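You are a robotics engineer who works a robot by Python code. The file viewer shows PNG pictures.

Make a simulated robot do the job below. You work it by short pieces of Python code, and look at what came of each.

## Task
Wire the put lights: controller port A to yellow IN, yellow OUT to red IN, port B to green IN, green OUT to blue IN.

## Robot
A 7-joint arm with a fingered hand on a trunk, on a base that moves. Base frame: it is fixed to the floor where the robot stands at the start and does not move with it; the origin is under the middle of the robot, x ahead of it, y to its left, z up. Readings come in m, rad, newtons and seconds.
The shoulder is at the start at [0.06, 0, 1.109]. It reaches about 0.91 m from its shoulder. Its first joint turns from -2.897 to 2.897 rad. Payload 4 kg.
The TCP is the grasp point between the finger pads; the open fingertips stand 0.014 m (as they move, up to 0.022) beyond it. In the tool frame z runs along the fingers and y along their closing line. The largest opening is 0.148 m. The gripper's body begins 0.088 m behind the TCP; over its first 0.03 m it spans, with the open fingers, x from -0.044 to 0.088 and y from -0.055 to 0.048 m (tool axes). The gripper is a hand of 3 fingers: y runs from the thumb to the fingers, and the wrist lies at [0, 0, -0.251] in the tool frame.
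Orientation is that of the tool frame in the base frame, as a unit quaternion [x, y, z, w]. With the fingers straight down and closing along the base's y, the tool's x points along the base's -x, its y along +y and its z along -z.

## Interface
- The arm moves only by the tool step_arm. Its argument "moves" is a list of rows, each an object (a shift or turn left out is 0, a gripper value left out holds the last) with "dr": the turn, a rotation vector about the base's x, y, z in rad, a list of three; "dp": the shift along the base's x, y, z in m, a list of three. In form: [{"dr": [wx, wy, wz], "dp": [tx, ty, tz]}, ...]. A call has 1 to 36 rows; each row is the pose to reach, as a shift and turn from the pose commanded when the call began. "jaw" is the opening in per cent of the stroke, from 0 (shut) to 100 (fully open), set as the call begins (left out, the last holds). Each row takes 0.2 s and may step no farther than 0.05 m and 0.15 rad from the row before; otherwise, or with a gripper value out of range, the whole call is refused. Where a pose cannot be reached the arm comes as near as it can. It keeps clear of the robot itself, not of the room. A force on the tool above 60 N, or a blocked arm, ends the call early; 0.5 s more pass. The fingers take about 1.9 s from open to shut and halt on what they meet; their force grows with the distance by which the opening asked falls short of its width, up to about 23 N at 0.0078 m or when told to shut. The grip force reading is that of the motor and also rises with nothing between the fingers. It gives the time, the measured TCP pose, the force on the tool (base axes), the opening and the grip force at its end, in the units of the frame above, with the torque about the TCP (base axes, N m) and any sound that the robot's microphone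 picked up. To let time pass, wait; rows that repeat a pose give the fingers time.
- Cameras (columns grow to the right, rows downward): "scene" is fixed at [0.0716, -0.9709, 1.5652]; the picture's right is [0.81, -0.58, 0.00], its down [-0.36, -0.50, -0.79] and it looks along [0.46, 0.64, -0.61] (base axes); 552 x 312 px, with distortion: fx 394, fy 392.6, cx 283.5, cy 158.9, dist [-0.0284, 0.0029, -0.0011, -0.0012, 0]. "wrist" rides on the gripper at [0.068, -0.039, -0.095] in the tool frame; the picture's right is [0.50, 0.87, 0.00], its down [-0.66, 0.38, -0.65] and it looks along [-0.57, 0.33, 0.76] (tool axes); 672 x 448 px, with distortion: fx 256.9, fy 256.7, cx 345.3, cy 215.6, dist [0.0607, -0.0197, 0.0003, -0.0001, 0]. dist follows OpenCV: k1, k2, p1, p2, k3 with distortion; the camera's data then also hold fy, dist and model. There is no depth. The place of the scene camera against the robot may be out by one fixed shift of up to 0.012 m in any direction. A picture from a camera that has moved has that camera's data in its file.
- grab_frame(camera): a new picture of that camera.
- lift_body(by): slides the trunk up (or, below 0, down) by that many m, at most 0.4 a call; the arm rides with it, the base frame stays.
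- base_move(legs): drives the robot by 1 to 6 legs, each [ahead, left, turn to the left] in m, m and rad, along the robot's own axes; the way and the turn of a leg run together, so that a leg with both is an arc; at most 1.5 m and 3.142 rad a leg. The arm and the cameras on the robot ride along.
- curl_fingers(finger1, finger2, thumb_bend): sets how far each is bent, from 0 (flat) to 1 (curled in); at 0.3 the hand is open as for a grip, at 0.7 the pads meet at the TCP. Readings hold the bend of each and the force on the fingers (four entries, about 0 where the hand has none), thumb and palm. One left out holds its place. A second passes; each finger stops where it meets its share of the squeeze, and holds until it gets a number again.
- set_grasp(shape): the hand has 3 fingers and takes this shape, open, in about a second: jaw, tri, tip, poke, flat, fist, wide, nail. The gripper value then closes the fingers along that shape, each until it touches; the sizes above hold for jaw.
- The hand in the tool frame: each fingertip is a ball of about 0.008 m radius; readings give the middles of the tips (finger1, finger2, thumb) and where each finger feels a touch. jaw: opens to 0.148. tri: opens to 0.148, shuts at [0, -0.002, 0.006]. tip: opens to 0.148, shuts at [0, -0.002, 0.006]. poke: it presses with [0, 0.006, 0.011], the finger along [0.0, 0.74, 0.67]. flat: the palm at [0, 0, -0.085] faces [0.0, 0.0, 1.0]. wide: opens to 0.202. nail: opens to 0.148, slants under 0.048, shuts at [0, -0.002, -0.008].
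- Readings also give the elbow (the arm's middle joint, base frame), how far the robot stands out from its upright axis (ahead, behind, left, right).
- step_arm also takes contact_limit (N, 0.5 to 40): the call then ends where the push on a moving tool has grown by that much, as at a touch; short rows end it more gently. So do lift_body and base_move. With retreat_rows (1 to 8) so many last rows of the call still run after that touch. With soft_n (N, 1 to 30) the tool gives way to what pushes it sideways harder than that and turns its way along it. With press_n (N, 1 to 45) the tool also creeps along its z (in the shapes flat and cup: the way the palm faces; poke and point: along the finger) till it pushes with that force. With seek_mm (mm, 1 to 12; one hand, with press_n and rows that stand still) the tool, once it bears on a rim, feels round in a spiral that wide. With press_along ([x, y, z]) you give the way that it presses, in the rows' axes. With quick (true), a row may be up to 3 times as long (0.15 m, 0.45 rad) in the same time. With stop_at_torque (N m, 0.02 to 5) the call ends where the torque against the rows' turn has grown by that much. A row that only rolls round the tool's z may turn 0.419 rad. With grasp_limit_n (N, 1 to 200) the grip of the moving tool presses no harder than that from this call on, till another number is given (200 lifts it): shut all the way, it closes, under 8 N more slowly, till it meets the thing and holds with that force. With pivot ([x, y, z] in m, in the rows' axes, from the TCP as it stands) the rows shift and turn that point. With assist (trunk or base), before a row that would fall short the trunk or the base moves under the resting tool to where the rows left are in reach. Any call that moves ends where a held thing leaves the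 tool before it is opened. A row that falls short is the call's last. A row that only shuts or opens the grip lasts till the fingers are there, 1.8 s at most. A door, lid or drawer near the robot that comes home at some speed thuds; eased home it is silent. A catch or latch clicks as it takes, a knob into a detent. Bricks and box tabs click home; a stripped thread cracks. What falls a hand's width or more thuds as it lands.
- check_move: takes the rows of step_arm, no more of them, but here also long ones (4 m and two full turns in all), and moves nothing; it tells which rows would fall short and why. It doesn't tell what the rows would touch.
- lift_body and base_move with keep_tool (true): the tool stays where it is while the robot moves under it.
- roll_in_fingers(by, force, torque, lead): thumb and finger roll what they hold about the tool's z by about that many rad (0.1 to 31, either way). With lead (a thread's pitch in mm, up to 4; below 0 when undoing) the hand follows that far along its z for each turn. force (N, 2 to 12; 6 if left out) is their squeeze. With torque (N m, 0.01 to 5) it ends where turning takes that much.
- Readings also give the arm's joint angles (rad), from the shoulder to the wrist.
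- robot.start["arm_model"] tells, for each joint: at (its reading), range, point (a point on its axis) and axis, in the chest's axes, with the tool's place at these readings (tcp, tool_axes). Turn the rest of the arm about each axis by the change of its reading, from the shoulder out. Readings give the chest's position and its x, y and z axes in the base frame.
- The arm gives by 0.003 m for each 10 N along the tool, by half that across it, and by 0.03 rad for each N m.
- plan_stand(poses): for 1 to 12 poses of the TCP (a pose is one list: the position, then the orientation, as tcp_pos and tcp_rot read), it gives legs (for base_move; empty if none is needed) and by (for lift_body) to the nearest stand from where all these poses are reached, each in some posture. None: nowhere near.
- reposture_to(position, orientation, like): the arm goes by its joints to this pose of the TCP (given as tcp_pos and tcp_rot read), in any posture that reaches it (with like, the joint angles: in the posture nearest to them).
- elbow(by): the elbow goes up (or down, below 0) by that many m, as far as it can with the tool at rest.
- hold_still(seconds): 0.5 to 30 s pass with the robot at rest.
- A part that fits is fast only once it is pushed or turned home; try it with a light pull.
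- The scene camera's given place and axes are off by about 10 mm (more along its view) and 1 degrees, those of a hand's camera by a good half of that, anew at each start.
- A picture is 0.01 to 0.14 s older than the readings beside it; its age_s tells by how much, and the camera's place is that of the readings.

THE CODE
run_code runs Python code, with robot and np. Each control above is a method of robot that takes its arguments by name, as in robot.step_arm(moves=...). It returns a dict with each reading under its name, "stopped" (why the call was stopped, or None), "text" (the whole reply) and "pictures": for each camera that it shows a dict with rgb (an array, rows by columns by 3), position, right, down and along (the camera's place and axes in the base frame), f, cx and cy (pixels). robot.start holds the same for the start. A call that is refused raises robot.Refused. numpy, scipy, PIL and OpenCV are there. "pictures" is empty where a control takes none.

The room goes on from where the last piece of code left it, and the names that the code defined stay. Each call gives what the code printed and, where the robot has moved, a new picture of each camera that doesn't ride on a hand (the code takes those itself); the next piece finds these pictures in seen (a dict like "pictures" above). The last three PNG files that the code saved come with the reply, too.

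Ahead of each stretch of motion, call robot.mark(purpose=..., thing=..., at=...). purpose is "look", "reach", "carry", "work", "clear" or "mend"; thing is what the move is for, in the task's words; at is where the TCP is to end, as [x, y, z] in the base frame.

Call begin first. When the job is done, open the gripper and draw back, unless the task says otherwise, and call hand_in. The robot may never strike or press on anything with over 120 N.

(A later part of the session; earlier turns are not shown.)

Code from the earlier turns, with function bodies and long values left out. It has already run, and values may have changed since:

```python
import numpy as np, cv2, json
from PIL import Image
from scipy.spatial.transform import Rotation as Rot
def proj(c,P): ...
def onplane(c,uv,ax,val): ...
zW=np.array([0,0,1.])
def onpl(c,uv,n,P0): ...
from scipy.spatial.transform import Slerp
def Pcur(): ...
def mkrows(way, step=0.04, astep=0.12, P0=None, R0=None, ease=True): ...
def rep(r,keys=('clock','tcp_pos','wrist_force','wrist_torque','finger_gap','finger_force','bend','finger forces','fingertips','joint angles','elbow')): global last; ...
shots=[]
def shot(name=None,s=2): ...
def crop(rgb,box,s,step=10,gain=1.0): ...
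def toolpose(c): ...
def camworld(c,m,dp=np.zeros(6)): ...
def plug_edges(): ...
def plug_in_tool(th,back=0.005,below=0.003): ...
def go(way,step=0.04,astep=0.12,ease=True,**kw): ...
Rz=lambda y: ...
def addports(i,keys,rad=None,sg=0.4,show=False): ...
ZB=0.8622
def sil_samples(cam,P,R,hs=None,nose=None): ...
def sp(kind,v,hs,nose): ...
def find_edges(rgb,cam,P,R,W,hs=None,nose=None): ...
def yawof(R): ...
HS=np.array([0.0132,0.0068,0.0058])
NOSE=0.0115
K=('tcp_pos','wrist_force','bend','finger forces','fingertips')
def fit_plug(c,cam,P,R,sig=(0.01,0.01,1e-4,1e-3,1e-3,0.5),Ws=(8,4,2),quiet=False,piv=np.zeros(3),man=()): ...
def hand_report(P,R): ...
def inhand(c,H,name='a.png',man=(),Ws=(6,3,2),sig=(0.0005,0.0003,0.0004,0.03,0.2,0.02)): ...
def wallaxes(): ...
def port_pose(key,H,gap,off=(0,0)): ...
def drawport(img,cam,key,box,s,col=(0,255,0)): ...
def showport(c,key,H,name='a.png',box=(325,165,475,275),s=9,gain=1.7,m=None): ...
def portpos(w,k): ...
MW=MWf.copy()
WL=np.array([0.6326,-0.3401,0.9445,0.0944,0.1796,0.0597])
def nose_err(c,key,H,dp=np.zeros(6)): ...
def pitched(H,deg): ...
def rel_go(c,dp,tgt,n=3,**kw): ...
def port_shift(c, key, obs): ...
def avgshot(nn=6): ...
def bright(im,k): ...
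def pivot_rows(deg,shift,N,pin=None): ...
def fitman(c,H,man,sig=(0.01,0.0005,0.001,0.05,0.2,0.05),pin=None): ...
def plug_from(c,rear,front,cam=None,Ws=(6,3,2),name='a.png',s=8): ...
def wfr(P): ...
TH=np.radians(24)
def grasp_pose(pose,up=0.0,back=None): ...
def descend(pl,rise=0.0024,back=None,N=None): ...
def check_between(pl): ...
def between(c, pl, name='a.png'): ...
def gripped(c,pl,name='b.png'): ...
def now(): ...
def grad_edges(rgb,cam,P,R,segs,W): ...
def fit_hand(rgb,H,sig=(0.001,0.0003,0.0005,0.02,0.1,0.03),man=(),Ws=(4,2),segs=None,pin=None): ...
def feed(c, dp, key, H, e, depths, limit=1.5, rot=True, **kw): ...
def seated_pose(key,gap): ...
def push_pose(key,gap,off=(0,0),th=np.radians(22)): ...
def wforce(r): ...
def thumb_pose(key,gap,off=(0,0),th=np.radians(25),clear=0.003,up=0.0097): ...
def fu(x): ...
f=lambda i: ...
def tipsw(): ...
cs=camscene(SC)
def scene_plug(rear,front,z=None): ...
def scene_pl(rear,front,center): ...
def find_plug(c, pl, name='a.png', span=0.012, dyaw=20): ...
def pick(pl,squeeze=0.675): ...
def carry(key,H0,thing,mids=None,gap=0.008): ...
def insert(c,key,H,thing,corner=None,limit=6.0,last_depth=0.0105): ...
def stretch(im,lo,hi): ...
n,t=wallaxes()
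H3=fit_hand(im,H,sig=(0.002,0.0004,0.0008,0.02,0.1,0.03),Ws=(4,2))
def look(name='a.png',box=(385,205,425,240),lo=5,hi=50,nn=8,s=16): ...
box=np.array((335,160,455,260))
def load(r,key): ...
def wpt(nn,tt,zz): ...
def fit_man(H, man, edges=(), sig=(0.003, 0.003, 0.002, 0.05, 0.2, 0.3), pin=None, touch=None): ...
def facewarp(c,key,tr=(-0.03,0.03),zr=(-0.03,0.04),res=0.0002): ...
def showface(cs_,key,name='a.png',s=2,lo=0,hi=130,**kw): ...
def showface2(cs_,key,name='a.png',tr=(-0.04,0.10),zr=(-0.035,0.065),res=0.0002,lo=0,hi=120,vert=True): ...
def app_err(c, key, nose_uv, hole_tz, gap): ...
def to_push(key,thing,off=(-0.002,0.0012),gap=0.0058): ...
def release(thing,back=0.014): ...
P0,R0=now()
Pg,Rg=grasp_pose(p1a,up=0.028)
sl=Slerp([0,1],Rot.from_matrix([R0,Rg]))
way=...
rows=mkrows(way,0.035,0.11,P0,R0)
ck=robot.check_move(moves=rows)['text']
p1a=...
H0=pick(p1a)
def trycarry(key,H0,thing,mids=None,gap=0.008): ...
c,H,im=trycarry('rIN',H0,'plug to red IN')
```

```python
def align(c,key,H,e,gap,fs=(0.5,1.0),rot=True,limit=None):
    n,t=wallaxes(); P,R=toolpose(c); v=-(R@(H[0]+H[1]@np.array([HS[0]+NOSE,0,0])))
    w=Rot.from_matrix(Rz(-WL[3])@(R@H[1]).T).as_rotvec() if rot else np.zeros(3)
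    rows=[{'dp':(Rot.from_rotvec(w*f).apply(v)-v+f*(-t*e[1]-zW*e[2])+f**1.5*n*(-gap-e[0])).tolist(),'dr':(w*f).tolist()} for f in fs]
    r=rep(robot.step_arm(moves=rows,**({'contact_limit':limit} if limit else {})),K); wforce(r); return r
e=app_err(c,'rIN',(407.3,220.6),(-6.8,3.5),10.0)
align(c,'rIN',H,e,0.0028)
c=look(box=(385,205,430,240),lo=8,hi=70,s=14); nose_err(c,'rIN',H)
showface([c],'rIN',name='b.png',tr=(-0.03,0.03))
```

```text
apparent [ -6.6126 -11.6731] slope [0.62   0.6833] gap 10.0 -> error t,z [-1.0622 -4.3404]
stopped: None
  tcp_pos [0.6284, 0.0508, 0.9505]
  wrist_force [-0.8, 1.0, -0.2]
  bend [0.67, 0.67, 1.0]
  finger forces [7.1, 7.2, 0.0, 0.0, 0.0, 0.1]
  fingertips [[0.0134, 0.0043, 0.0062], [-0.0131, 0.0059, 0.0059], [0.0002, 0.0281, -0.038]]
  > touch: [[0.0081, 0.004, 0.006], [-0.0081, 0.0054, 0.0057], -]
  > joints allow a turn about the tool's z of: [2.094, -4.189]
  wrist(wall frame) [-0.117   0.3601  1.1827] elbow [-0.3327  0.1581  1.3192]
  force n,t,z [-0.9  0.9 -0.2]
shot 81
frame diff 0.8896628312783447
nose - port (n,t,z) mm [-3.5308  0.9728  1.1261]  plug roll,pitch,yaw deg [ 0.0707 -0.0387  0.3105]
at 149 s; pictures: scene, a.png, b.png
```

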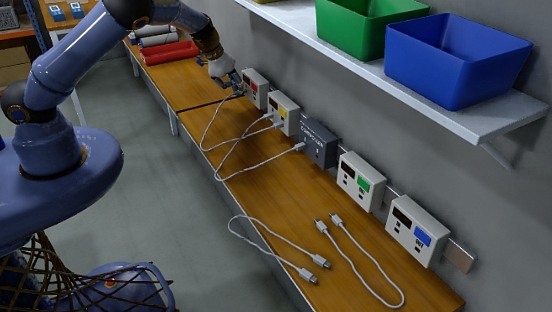

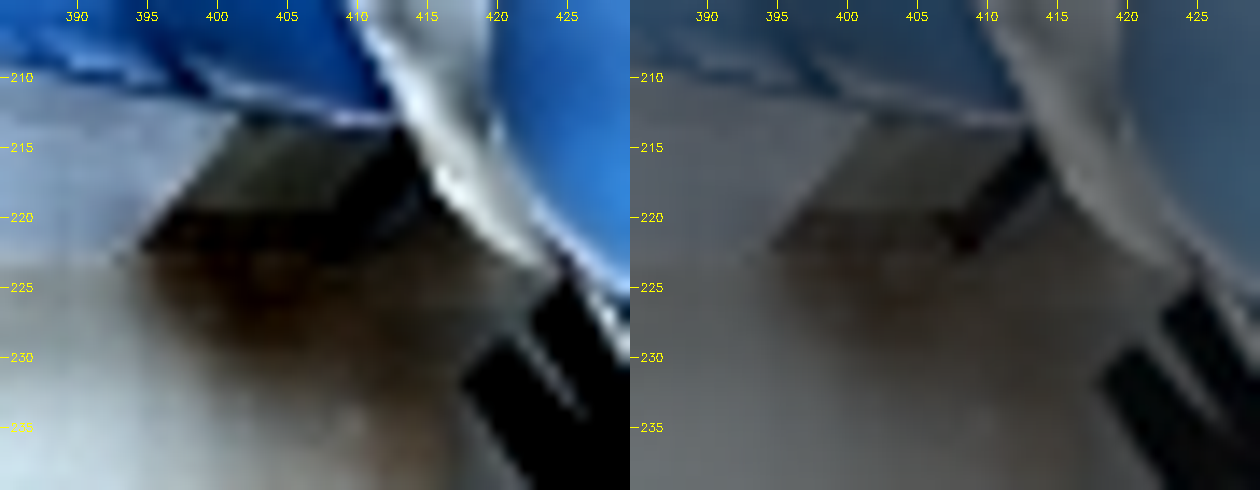

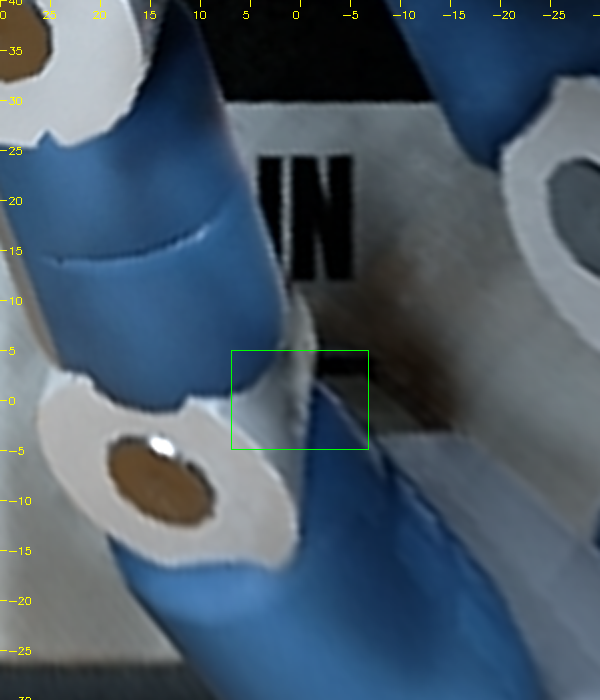

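```python
im=c['avg']; print('   ',np.arange(400,416))
for v in range(214,227): print(v,np.round(im[v,400:416].mean(1)).astype(int))
def hole_at(c,key,uv):
    n,t=wallaxes(); q=onpl(camworld(c,MW),uv,n,WL[:3])-portpos(WL,key); h=np.array([q@t,q[2]])*1000; print('hole corner',h); return h
h=hole_at(c,'rIN',(408.3,222.8))
for g in (2,2.7,3.5): e=app_err(c,'rIN',(406.5,219.9),h,g)
```

```text
[400 401 402 403 404 405 406 407 408 409 410 411 412 413 414 415]
214 [40 28 22 17 20 23 20 18 18 16 15 18 19  8 33 57]
215 [36 24 22 22 22 19 17 17 15 16 16 17 13  0 16 46]
216 [23 20 21 21 18 16 15 15 15 16 17 10  1  0  2 37]
217 [19 20 20 17 16 15 15 14 14 16 11  1  0  0  1 18]
218 [20 20 17 15 15 13 14 14 16 11  1  0  0  2 12 12]
219 [20 19 18 15 14 13 14 13 13  4  2  1  2 10 15  8]
220 [ 9 10 10  8  8  9  5  1  2  1  1  2 11 15 12 10]
221 [ 8  9  9  7  9  8  6  2  1  1  3  9 12 10 10 12]
222 [ 7  8  7  6  9  8  7  8  1  0  8  9  9 11 12 12]
223 [ 8 10  8 12 13 11 11  8  5  7 10 11 13 13 14 15]
224 [ 8  8  8 12 12 10  9 10 12 12 12 14 14 13 14 15]
225 [11  9  8 10 11 10  9 11 10 10 12 13 14 14 15 17]
226 [13 10  8  8  8  8 10 11 12 13 12 14 15 14 15 18]
hole corner [-7.2103  4.1708]
apparent [-0.0086 -2.1385] slope [0.6495 0.6276] gap 2 -> error t,z [ 0.6405 -0.3833]
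apparent [-0.0086 -2.1385] slope [0.6495 0.6276] gap 2.7 -> error t,z [1.0951 0.056 ]
apparent [-0.0086 -2.1385] slope [0.6495 0.6276] gap 3.5 -> error t,z [1.6147 0.5581]
at 149 s; pictures: none, as the robot has not moved
```

```python
e=app_err(c,'rIN',(407.6,219.6),hole_at(c,'rIN',(408.4,223.1)),2.6)
robot.mark(purpose='work',thing='plug into red IN',at=(Pcur()+n*0.008).tolist())
b=-t*e[1]-zW*e[2]
rows=[{'dp':(b+n*d).tolist()} for d in (0.0003,0.0016,0.003,0.0045,0.0058)]
r=rep(robot.step_arm(moves=rows,contact_limit=2.8),K); wforce(r)
c=look(box=(380,205,425,240),lo=3,hi=50,s=14); nose_err(c,'rIN',H)
```

```text
hole corner [-7.2574  4.3502]
apparent [ 0.7557 -1.9331] slope [0.6431 0.6241] gap 2.6 -> error t,z [1.7777 0.1896]
stopped: None
  tcp_pos [0.6322, 0.0471, 0.9511]
  wrist_force [-2.5, -0.4, -0.3]
  bend [0.68, 0.67, 1.0]
  finger forces [7.4, 7.4, 0.0, 0.0, 0.0, 0.0]
  fingertips [[0.0128, 0.0028, 0.0058], [-0.0131, 0.0059, 0.0059], [0.0002, 0.0281, -0.038]]
  > touch: [[0.0075, 0.0033, 0.0064], [-0.0081, 0.0043, 0.006], -]
  > joints allow a turn about the tool's z of: [2.094, -4.189]
  wrist(wall frame) [-0.1125  0.3569  1.1836] elbow [-0.3317  0.1567  1.3172]
  force n,t,z [-2.5 -0.6 -0.3]
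shot 82
frame diff 6.388475898171769
nose - port (n,t,z) mm [ 0.5521 -1.5113  1.5226]  plug roll,pitch,yaw deg [-0.0266  0.0811  0.1708]
at 150 s; pictures: scene, a.png
```

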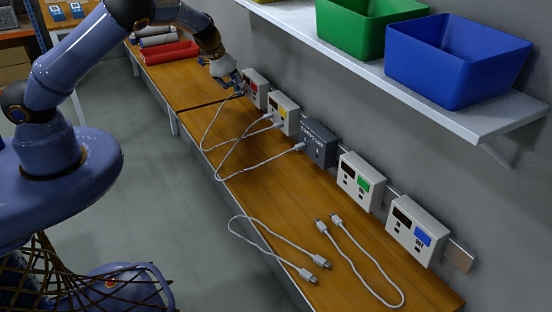

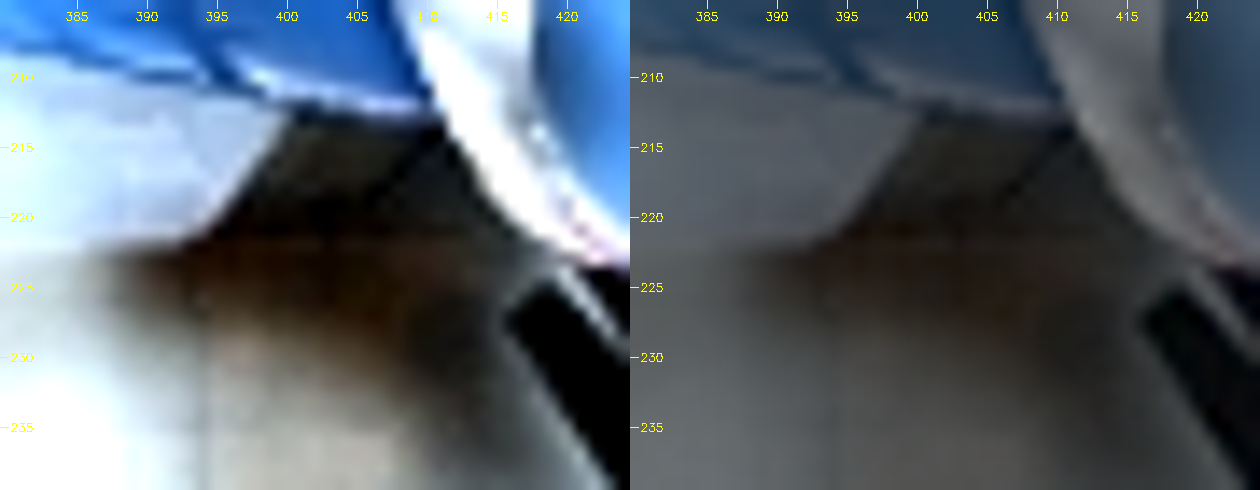

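```python
im=avgshot(16); c['avg']=im
A=crop(stretch(shots[81]['avg'],0,30),np.array((388,208,420,232)),22,step=5); B=crop(stretch(im,0,30),np.array((388,208,420,232)),22,step=5)
Image.fromarray(np.hstack([A,B])).save('a.png')
print('   ',np.arange(396,414))
for v in range(211,224): print(v,np.round(im[v,396:414].mean(1)).astype(int))
showface([shots[81],c],'rIN',name='b.png',tr=(-0.025,0.01),zr=(-0.012,0.027),s=4,lo=0,hi=45)
```

```text
frame diff 10.03351203762755
    [396 397 398 399 400 401 402 403 404 405 406 407 408 409 410 411 412 413]
211 [21 20 23 40 38 39 36 39 35 33 30 26 22 17 14 59 66 61]
212 [39 37 29 28 21 16 16 27 27 32 41 38 38 31 20 45 69 65]
213 [39 38 38 36 23  7  8  9  9 12 18 18 20 17 15 19 77 67]
214 [40 39 38 30 15 12 12  8  8  9  9  9  8  7  3  3 44 75]
215 [40 39 37 22 11 11  8  7  9  8  9  8  8  5  3  7 10 46]
216 [40 40 24 10 10 10  8  8  8  8  8  7  5  4  7  6  4 21]
217 [41 30 11 11 10  8  7  8  8  8  8  6  2  6  6  7  7  9]
218 [37 14  7  7  6  8  8  5  5  5  3  1  6  6  7  7  8  7]
219 [18  4  6  5  5  4  3  3  2  4  2  6  5  6  7  8  8  8]
220 [ 6  3  4  4  4  4  3  3  3  3  4  5  5  6  7  9  9 10]
221 [2 3 3 2 3 4 3 3 4 4 4 4 5 6 6 7 7 8]
222 [ 5  5  6  5  6  6  7  4  6  6  6  7  7  8  8  9 10  9]
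223 [ 5  5  5  5  5  4  4  4  4  5  5  6  7  8  8  9 10 10]
at 150 s; pictures: a.png, b.png
```

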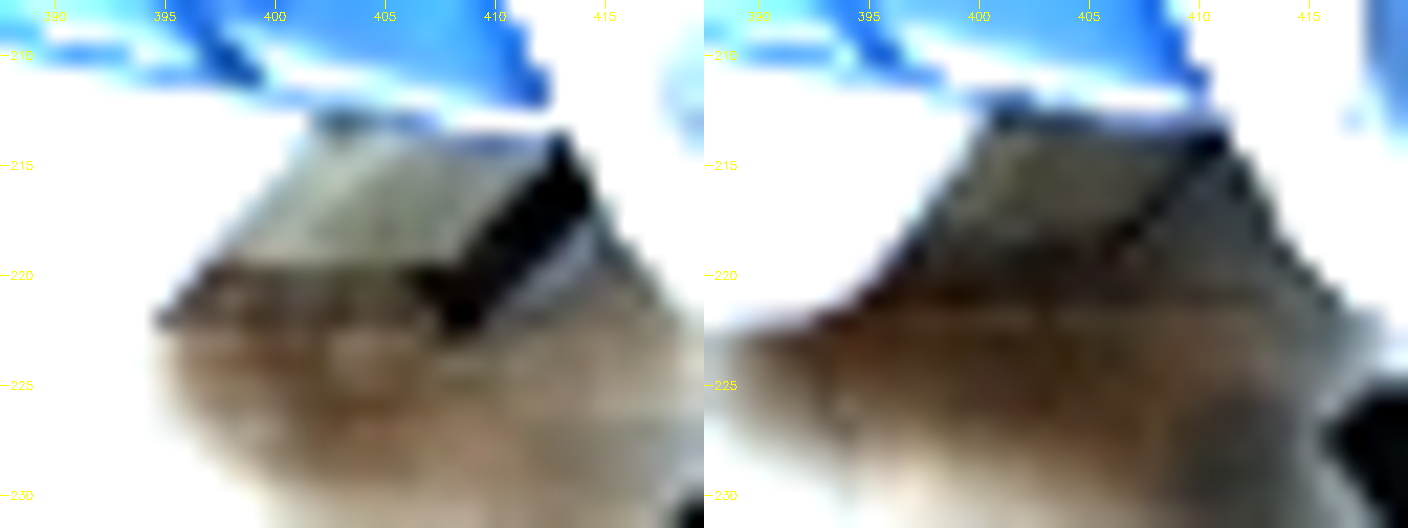

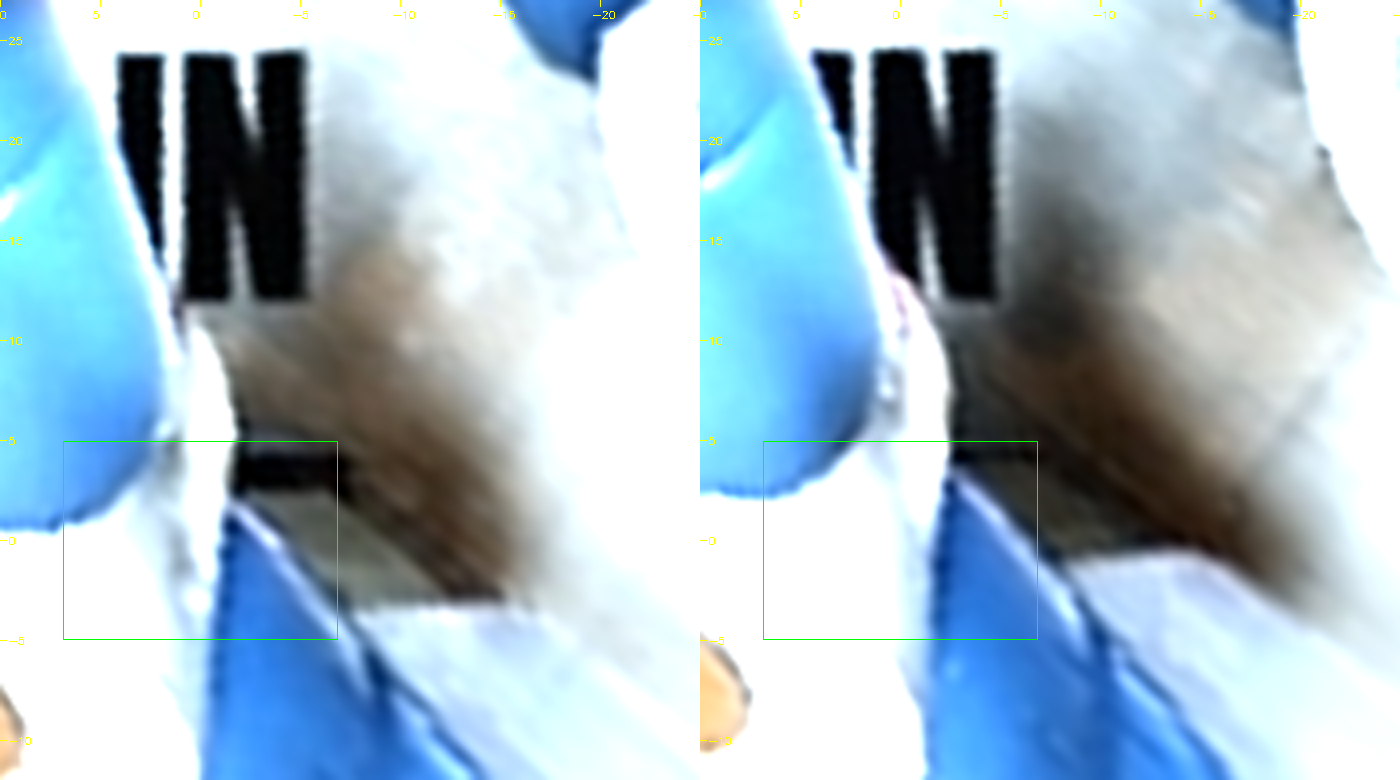

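```python
rows=[{'dp':(n*d+t*0.0005).tolist()} for d in (0.002,0.004,0.0055,0.0068)]
r=rep(robot.step_arm(moves=rows,contact_limit=4.0),K); wforce(r); tipsw()
c=look(box=(375,205,420,240),lo=3,hi=50,s=14)
```

```text
stopped: None
  tcp_pos [0.6376, 0.0494, 0.9517]
  wrist_force [-5.2, 0.0, 1.0]
  bend [0.69, 0.67, 1.0]
  finger forces [7.5, 8.0, 0.0, 0.1, 0.1, 0.0]
  fingertips [[0.0117, 0.0013, 0.005], [-0.0139, 0.003, 0.0061], [0.0002, 0.0281, -0.038]]
  > touch: [[0.0065, 0.002, 0.005], [-0.0082, 0.0018, 0.0058], -]
  > joints allow a turn about the tool's z of: [2.094, -4.014]
  wrist(wall frame) [-0.1063  0.3594  1.1823] elbow [-0.3277  0.159   1.3117]
  force n,t,z [-5.2 -0.5  1. ]
tips mid [-0.0266  0.3584  0.003 ]
shot 83
frame diff 9.612852758290817
at 152 s; pictures: scene, a.png
```

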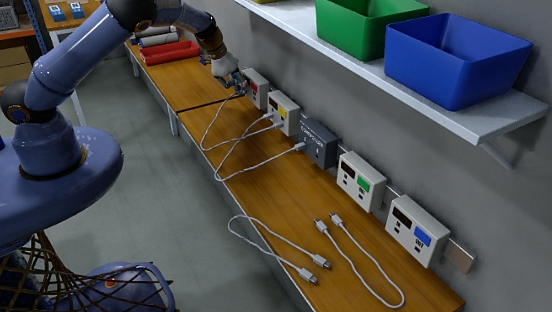

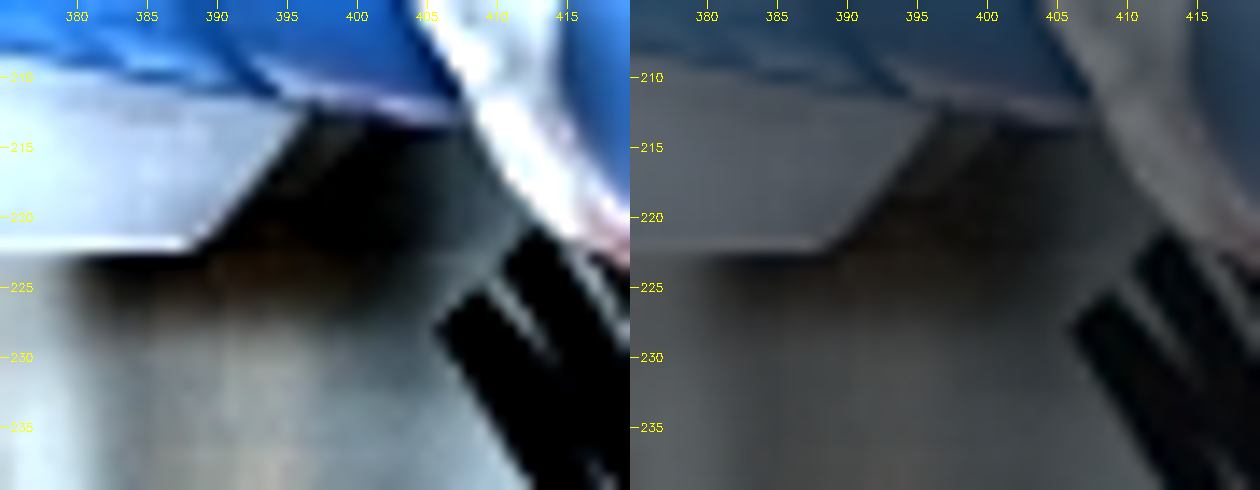

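```python
c=to_push('rIN','push plug home in red IN',off=(-0.001,0.001),gap=0.0066)
print(wfr(Pcur()))
```

```text
stopped: None
  tcp_pos [0.6399, 0.0489, 0.9511]
  wrist_force [0.3, -0.6, 0.6]
  bend [0.62, 0.62, 1.0]
  finger forces [0.0, 0.1, 0.1, 0.1, 0.1, 0.0]
  fingertips [[0.0195, 0.0108, 0.0059], [-0.0199, 0.0112, 0.0062], [-0.0006, 0.0279, -0.0385]]
  > mean force: [-1.28, -0.21, 0.06]
  wrist(wall frame) [-0.1043  0.3588  1.1833] elbow [-0.3261  0.1584  1.3122]
stopped: None
  clock 153.9
  tcp_pos [0.6194, 0.049, 0.9496]
  wrist_force [0.8, 0.1, 0.6]
  wrist_torque [0.01, 0.01, 0.02]
  finger forces [0.1, 0.1, 0.0, 0.0, 0.1, 0.1]
  fingertips [[0.0195, 0.0108, 0.0059], [-0.0199, 0.0112, 0.0062], [-0.0002, 0.0274, -0.0384]]
  joint angles [-2.491, -0.799, -2.087, 1.957, -1.62, 0.717, 1.47]
  > joints allow a turn about the tool's z of: [1.571, -4.363]
  wrist(wall frame) [-0.1667  0.3525  1.1597] elbow [-0.3485  0.1447  1.332 ]
  rows 3 off by mm [ 0.5298 -0.8103  1.6375] deg [ 0.4047 -0.1642 -0.0522]
  force n,t,z [0.8 0.2 0.6]
shot 84
frame diff 6.930848967191043
[-0.0494  0.3569  0.9496]
at 154 s; pictures: scene, a.png
```

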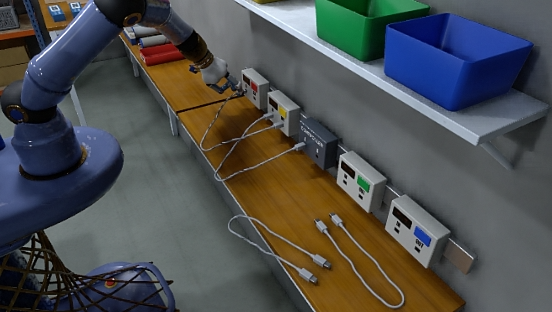

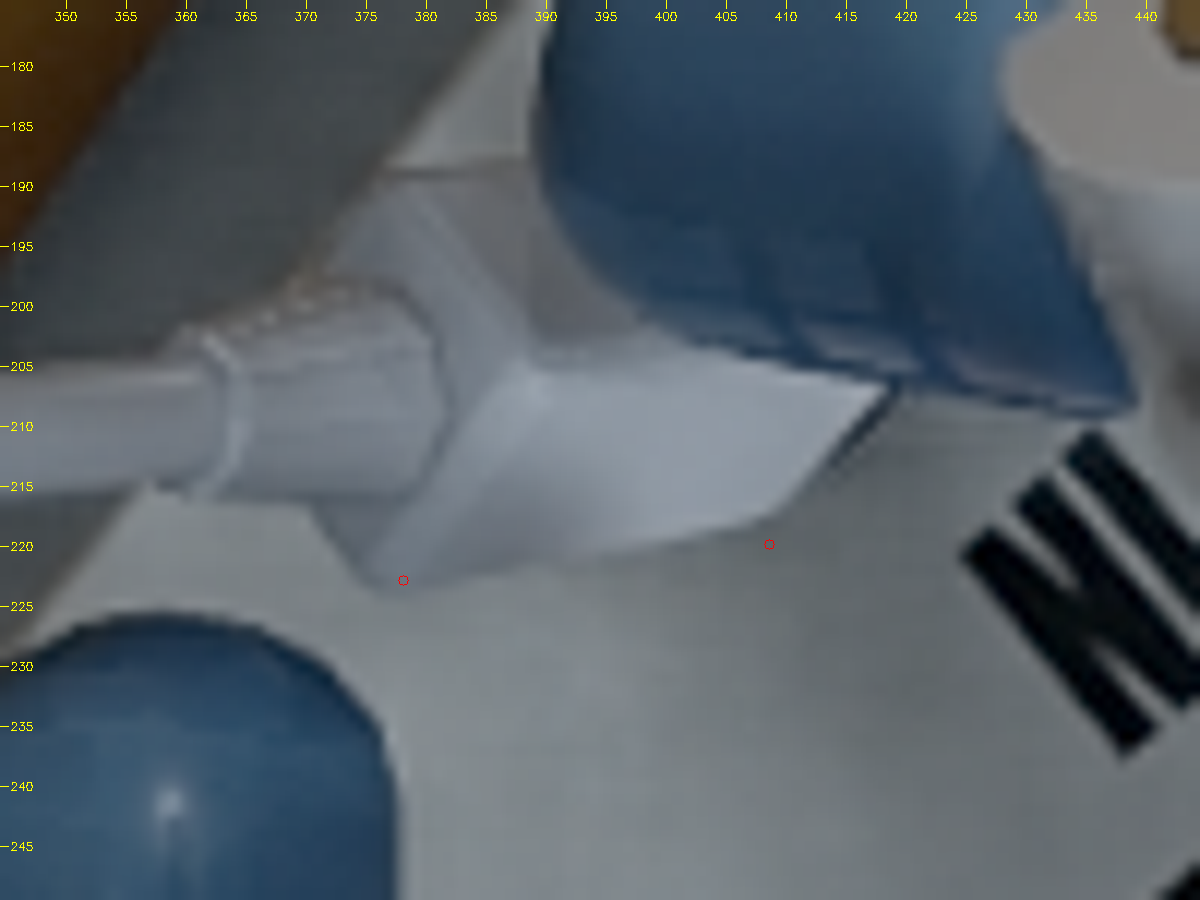

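```python
r=rep(robot.curl_fingers(finger1=0.71,finger2=0.71),K); wforce(r); tipsw()
rows=[{'dp':(n*d+zW*d*0.02+t*min(d*0.2,0.0012)).tolist()} for d in (0.003,0.006,0.009,0.012,0.012,0.012)]
r=rep(robot.step_arm(moves=rows,contact_limit=20),K); load(r,'rIN'); tipsw()
c=shot(); Image.fromarray(np.hstack([crop(shots[74]['rgb'],box,5,gain=1.7),crop(shots[-1]['rgb'],box,5,gain=1.7)])).save('a.png')
```

```text
stopped: None
  tcp_pos [0.6183, 0.0491, 0.9487]
  wrist_force [0.4, -0.1, 0.3]
  bend [0.7, 0.69, 1.0]
  finger forces [9.0, 7.8, 0.0, 0.0, 0.1, 0.1]
  fingertips [[0.0083, 0.0032, 0.0066], [-0.0078, 0.0038, 0.0053], [-0.0002, 0.0274, -0.0384]]
  > mean force: [0.45, -0.1, -0.19]
  > touch: [[0.0037, 0.0051, 0.0139], [-0.0046, 0.0033, 0.0093], -]
  wrist(wall frame) [-0.1662  0.3525  1.1594] elbow [-0.3483  0.1446  1.3315]
  force n,t,z [ 0.5 -0.1 -0.2]
tips mid [-0.0439  0.3579  0.0017]
stopped: None
  tcp_pos [0.625, 0.0498, 0.9503]
  wrist_force [-13.4, -0.2, 2.3]
  bend [0.71, 0.7, 1.0]
  finger forces [14.1, 12.8, 0.1, 0.0, 0.0, 0.1]
  fingertips [[0.0078, -0.0008, 0.0052], [-0.0093, 0.0002, 0.0038], [-0.0001, 0.0282, -0.0385]]
  > mean force: [-13.51, -0.53, 1.69]
  > touch: [[0.0049, 0.0031, 0.0106], [-0.0058, 0.0025, 0.011], -]
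  > joints allow a turn about the tool's z of: [1.571, -4.363]
  wrist(wall frame) [-0.1602  0.3528  1.1603] elbow [-0.346   0.1439  1.3271]
  force n,t,z [-13.4  -1.8   1.7]
  moment on the tool about the nose: about t 0.071, about z 0.061  torque [-0.02, 0.07, -0.02]
tips mid [-0.0415  0.3582  0.0017]
shot 85
at 157 s; pictures: scene, a.png
```

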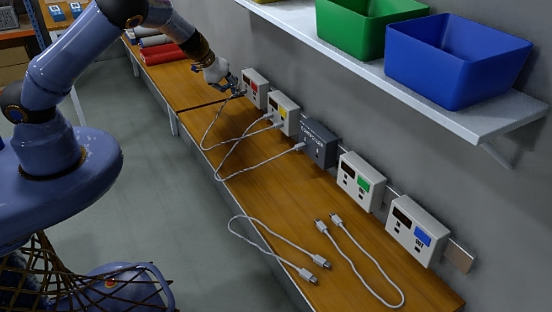

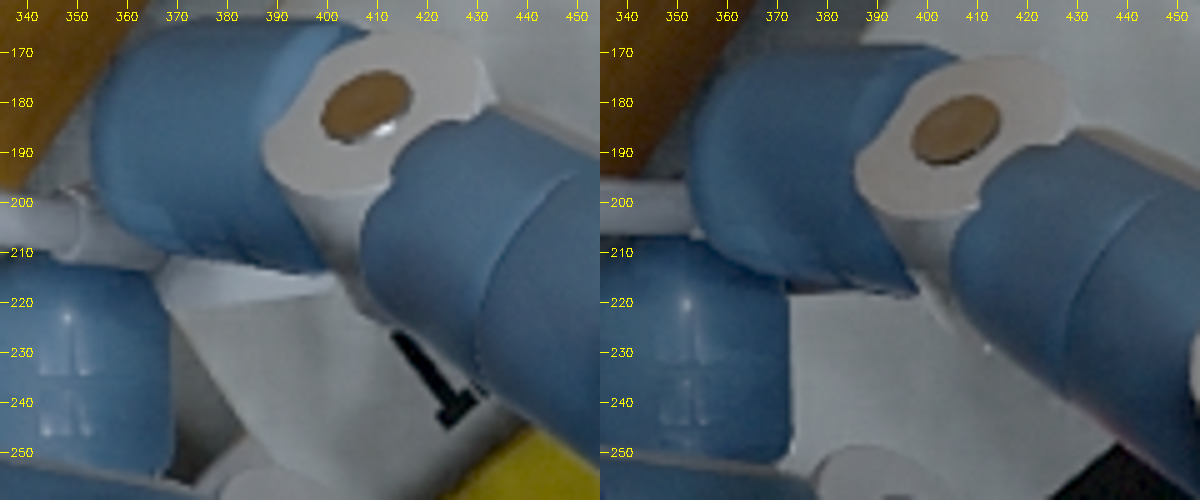

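```python
rows=[{'dp':(n*d+zW*min(d*0.4,0.0022)-t*min(d*0.2,0.001)).tolist()} for d in (0.003,0.006,0.009,0.011,0.011,0.011)]
r=rep(robot.step_arm(moves=rows,contact_limit=16),K); load(r,'rIN'); tipsw()
```

```text
stopped: None
  tcp_pos [0.6341, 0.0486, 0.9519]
  wrist_force [-19.4, 1.6, 2.9]
  bend [0.71, 0.72, 1.0]
  finger forces [10.9, 14.4, 0.0, 0.0, 0.1, 0.1]
  fingertips [[0.0099, -0.0046, 0.0036], [-0.0068, -0.0032, 0.0041], [0.0001, 0.0282, -0.0397]]
  > mean force: [-19.76, 1.03, 3.28]
  > touch: [[0.0061, -0.0022, 0.01], [-0.0049, -0.0013, 0.0097], -]
  > joints allow a turn about the tool's z of: [1.571, -4.363]
  > heard: snap
  wrist(wall frame) [-0.1504  0.3533  1.1631] elbow [-0.343   0.1444  1.3219]
  force n,t,z [-19.8  -0.9   3.3]
  moment on the tool about the nose: about t 0.131, about z -0.007  torque [-0.04, 0.17, -0.01]
tips mid [-0.0354  0.3593  0.0026]
at 158 s; pictures: scene
```

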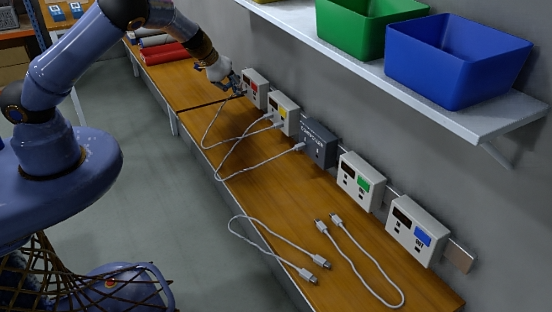

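```python
def release(thing,back=0.017):
    n,t=wallaxes(); robot.mark(purpose='clear',thing=thing,at=(Pcur()-n*0.009).tolist())
    r=rep(robot.step_arm(moves=[{'dp':(-n*back*0.5-zW*0.0005).tolist()},{'dp':(-n*back-zW*0.0015).tolist()}]),K); wforce(r)
    r=rep(robot.curl_fingers(finger1=0.61,finger2=0.61),K)
    c=shot('w.png'); Image.fromarray(crop(avgshot(4),np.array((345,165,465,250)),9,step=5,gain=1.7)).save('b.png'); return c
c=release('plug in red IN')
sc=seen['scene']['rgb']; Image.fromarray(crop(sc,np.array((215,195,425,312)),6,step=10,gain=1.3)).save('a.png')
```

```text
stopped: None
  tcp_pos [0.6236, 0.0508, 0.9503]
  wrist_force [-4.1, 2.3, -0.2]
  bend [0.69, 0.69, 1.0]
  finger forces [8.2, 6.1, 0.1, 0.1, 0.0, 0.1]
  fingertips [[0.0092, 0.0046, 0.0059], [-0.0084, 0.0055, 0.0057], [0.0, 0.0282, -0.0405]]
  > touch: [[0.0049, 0.0065, 0.0137], [-0.0042, 0.0076, 0.0127], -]
  > joints allow a turn about the tool's z of: [1.571, -4.363]
  wrist(wall frame) [-0.1618  0.3549  1.1616] elbow [-0.3464  0.1454  1.3289]
  force n,t,z [-4.3  1.9 -0.2]
stopped: None
  tcp_pos [0.6241, 0.0497, 0.9486]
  wrist_force [-0.5, -1.2, 0.7]
  bend [0.6, 0.61, 1.0]
  finger forces [0.0, 0.0, 0.0, 0.0, 0.1, 0.1]
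  fingertips [[0.0221, 0.0122, 0.0075], [-0.02, 0.013, 0.0059], [0.0008, 0.0272, -0.0399]]
  > mean force: [-2.05, 0.91, -0.36]
  wrist(wall frame) [-0.1609  0.3547  1.1607] elbow [-0.3454  0.1453  1.3282]
shot 86
frame diff 1.7724454365079365
at 160 s; pictures: scene, w.png, b.png, a.png
```

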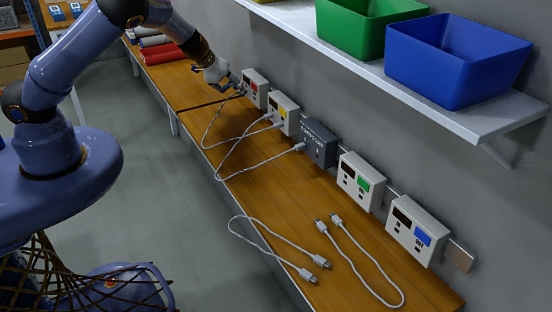

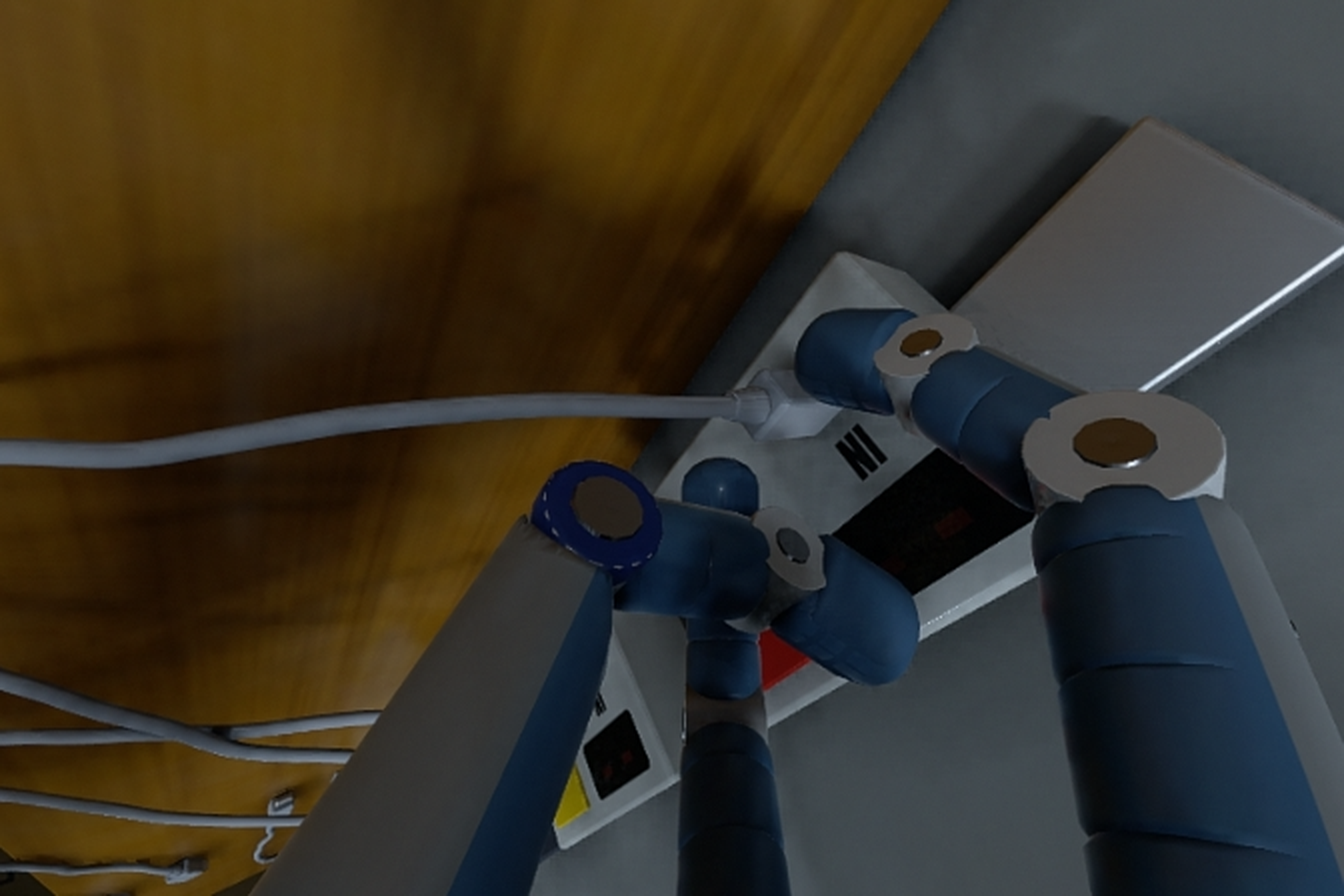

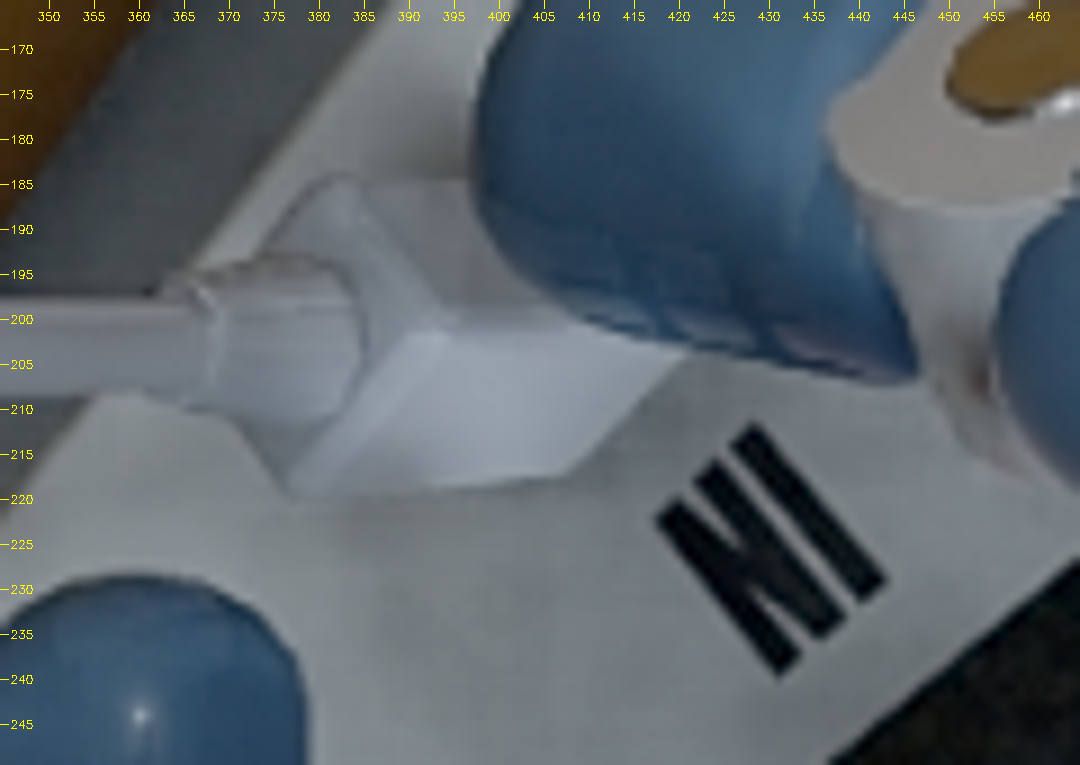

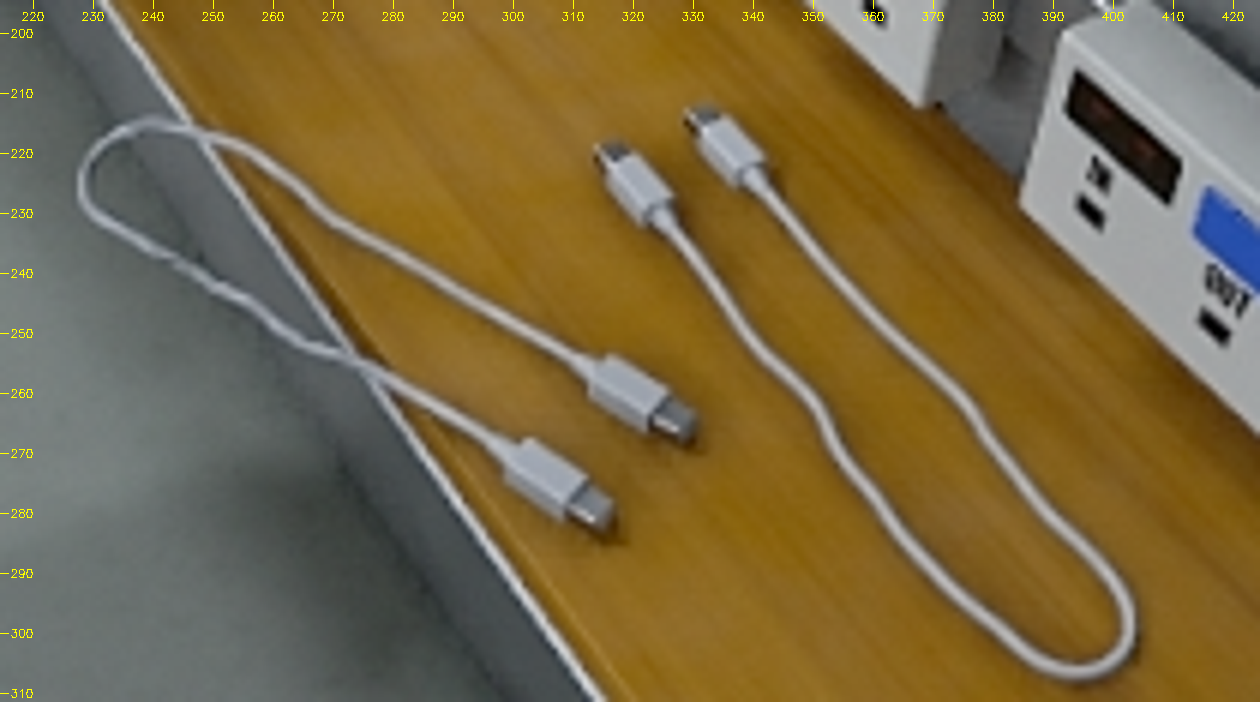

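```python
p3b=scene_pl((312,255),(329,265),(319.3,259.6)); p3a=scene_pl((298,269),(315,280),(305.3,273.8))
for nm,uv in (('apex',(229,223)),('edge cross a',(275,256)),('edge cross b',(249,218)),('edge1',(240,205)),('edge2',(310,305)),('c4 apex',(396,306)),('c4 r1',(360,246)),('c4 r2',(376,262)),('c4 r3',(400,292)),('c4 l1',(350,262)),('c4 l2',(370,292))):
    print(nm,wfr(onplane(cs,uv,2,ZB+(0 if nm.startswith('edge') else 0.003))))
p4a=scene_pl((326,232),(316,220),(321.5,226)); p4b=scene_pl((341,225),(331,214),(336.3,219.7))
print('base',wfr([0,0,0]))
Hs=(np.array([0.0003,0.011,0.0113]),H3[1]*0+plug_in_tool(TH)[1])
def seq():
    up=lambda PR,h:(PR[0]+zW*h,PR[1])
    out=[]
    for pl,key in ((p3b,'B'),(p3a,'gIN'),(p4a,'bIN'),(p4b,'gOUT')):
        out+=[grasp_pose(pl,up=0.03),grasp_pose(pl),port_pose(key,Hs,0.0),push_pose(key,0.0,th=np.radians(33))]
    return out
P0,R0=now()
for dt in (0,0.3,0.37,0.45):
    rows=[{'dp':(P+t*dt-P0).tolist(),'dr':Rot.from_matrix(R@R0.T).as_rotvec().tolist()} for P,R in seq()]
    print(dt,robot.check_move(moves=rows)['text'])
```

```text
plug [ 0.4601 -0.5913  0.8681 -1.2771] -73.17119610930888 [-0.1471 -0.2956  0.8701]
plug [ 0.4122 -0.6026  0.8681 -1.298 ] -74.37233663595993 [-0.1937 -0.3115  0.8701]
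apex [-0.271  -0.0942  0.8652]
edge cross a [-0.2227 -0.2334  0.8622]
edge cross b [-0.2207 -0.1005  0.8622]
edge1 [-0.2202 -0.0484  0.8622]
edge2 [-0.2224 -0.3739  0.8622]
c4 apex [-0.0777 -0.4632  0.8652]
c4 r1 [-0.0425 -0.3074  0.8652]
c4 r2 [-0.0407 -0.3604  0.8652]
c4 r3 [-0.0483 -0.4435  0.8652]
c4 l1 [-0.0901 -0.3317  0.8652]
c4 l2 [-0.1015 -0.4123  0.8652]
plug [ 0.5281 -0.5182  0.8681  1.4446] 82.77002915331579 [-0.0863 -0.2164  0.8701]
plug [ 0.5707 -0.5232  0.8681  1.4563] 83.43994635500962 [-0.0434 -0.2173  0.8701]
base [-0.6613  0.2493  0.    ]
0 would fall short: row 9, 10, 11, 12, 13, 14, 15 (row 9: joint 2 at its end (1 is at the shoulder); short by 0.057 m and 1.047 rad; another posture of the arm reaches the last pose; with assist the robot looks for a place from which the rows are in reach)
fingertips at the last pose, as now bent (base frame): [[0.585, -0.525, 0.949], [0.58, -0.567, 0.95], [0.569, -0.545, 0.997]]
0.3 every row is in reach
fingertips at the last pose, as now bent (base frame): [[0.613, -0.226, 0.949], [0.608, -0.269, 0.95], [0.598, -0.246, 0.997]]
0.37 every row is in reach
fingertips at the last pose, as now bent (base frame): [[0.62, -0.156, 0.949], [0.615, -0.199, 0.95], [0.604, -0.177, 0.997]]
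0.45 every row is in reach
fingertips at the last pose, as now bent (base frame): [[0.627, -0.077, 0.949], [0.623, -0.119, 0.95], [0.612, -0.097, 0.997]]
at 160 s; pictures: scene
```

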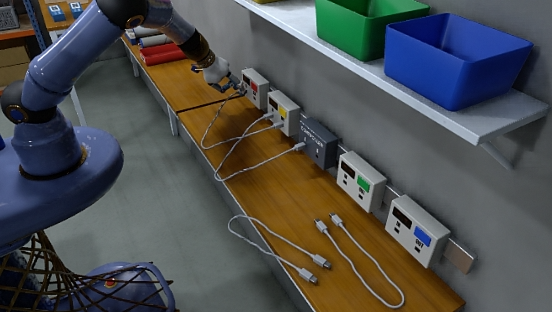

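```python
ang=np.linspace(0,2*np.pi,40); ring=np.c_[-0.035+0.3*np.cos(ang),-0.37+0.3*np.sin(ang),np.full(40,0.05)]
best=[]
for i,s_ in enumerate(shots):
    cw=camworld(s_,MW); d=(ring-cw['position'])@np.array(cw['along']); dd=np.linalg.norm(ring-cw['position'],axis=1); u=proj(cw,ring)
    ok=(d/dd>0.5)&(u[:,0]>0)&(u[:,0]<672)&(u[:,1]>0)&(u[:,1]<448); best.append(ok.sum())
print(best)
i=int(np.argmax(best)); s_=shots[i]; a=np.ascontiguousarray(crop(s_['rgb'],np.array((0,0,672,448)),2,step=50,gain=1.8)); cw=camworld(s_,MW)
d=(ring-cw['position'])@np.array(cw['along']); dd=np.linalg.norm(ring-cw['position'],axis=1)
for u in proj(cw,ring)[d/dd>0.5]: cv2.circle(a,(int(u[0]*2),int(u[1]*2)),3,(255,0,0),-1)
Image.fromarray(a).save('a.png'); print(i)
```

```text
[np.int64(15), np.int64(0), np.int64(0), np.int64(0), np.int64(0), np.int64(0), np.int64(0), np.int64(0), np.int64(0), np.int64(0), np.int64(0), np.int64(0), np.int64(0), np.int64(0), np.int64(0), np.int64(0), np.int64(1), np.int64(6), np.int64(6), np.int64(5), np.int64(0), np.int64(1), np.int64(0), np.int64(0), np.int64(0), np.int64(0), np.int64(0), np.int64(0), np.int64(3), np.int64(5), np.int64(5), np.int64(5), np.int64(5), np.int64(5), np.int64(0), np.int64(0), np.int64(0), np.int64(0), np.int64(0), np.int64(0), np.int64(0), np.int64(0), np.int64(0), np.int64(0), np.int64(0), np.int64(0), np.int64(0), np.int64(0), np.int64(0), np.int64(0), np.int64(0), np.int64(0), np.int64(0), np.int64(0), np.int64(0), np.int64(7), np.int64(6), np.int64(6), np.int64(4), np.int64(4), np.int64(4), np.int64(0), np.int64(0), np.int64(0), np.int64(0), np.int64(0), np.int64(0), np.int64(0), np.int64(0), np.int64(4), np.int64(10), np.int64(9), np.int64(9), np.int64(0), np.int64(0), np.int64(0), np.int64(0), np.int64(0), np.int64(0), np.int64(0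), np.int64(12), np.int64(11), np.int64(11), np.int64(11), np.int64(0), np.int64(0), np.int64(0)]
0
at 160 s; pictures: a.png
```

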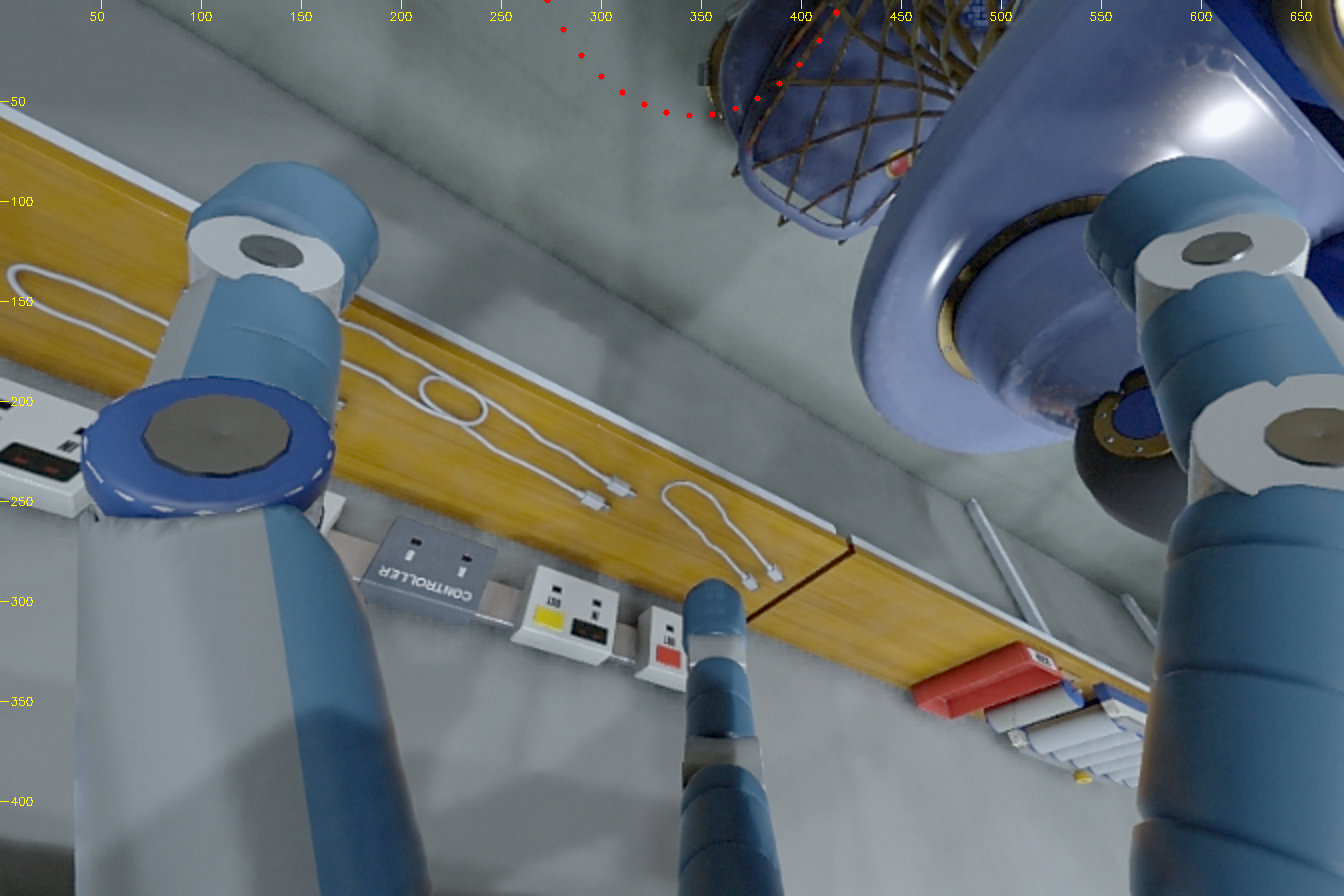

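```python
s_=shots[80]; a=np.ascontiguousarray(crop(s_['avg'],np.array((0,0,336,448)),2,step=50,gain=2.4)); cw=camworld(s_,MW)
d=(ring-cw['position'])@np.array(cw['along']); dd=np.linalg.norm(ring-cw['position'],axis=1)
for u in proj(cw,ring)[d/dd>0.5]: cv2.circle(a,(int(u[0]*2),int(u[1]*2)),3,(255,0,0),-1)
s_=shots[70]; b=np.ascontiguousarray(crop(s_['avg'],np.array((0,0,336,448)),2,step=50,gain=2.4)); cw=camworld(s_,MW)
d=(ring-cw['position'])@np.array(cw['along']); dd=np.linalg.norm(ring-cw['position'],axis=1)
for u in proj(cw,ring)[d/dd>0.5]: cv2.circle(b,(int(u[0]*2),int(u[1]*2)),3,(255,0,0),-1)
Image.fromarray(np.hstack([a,b])).save('a.png')
print(onplane(camworld(shots[80],MW),(20,400),2,0.0),onplane(camworld(shots[80],MW),(20,400),2,0.4),onplane(camworld(shots[80],MW),(10,340),2,0.0))
```

```text
[-0.6361 -3.7084  0.    ] [-0.1662 -2.2034  0.4   ] [-0.361  -2.3466  0.    ]
at 160 s; pictures: a.png
```

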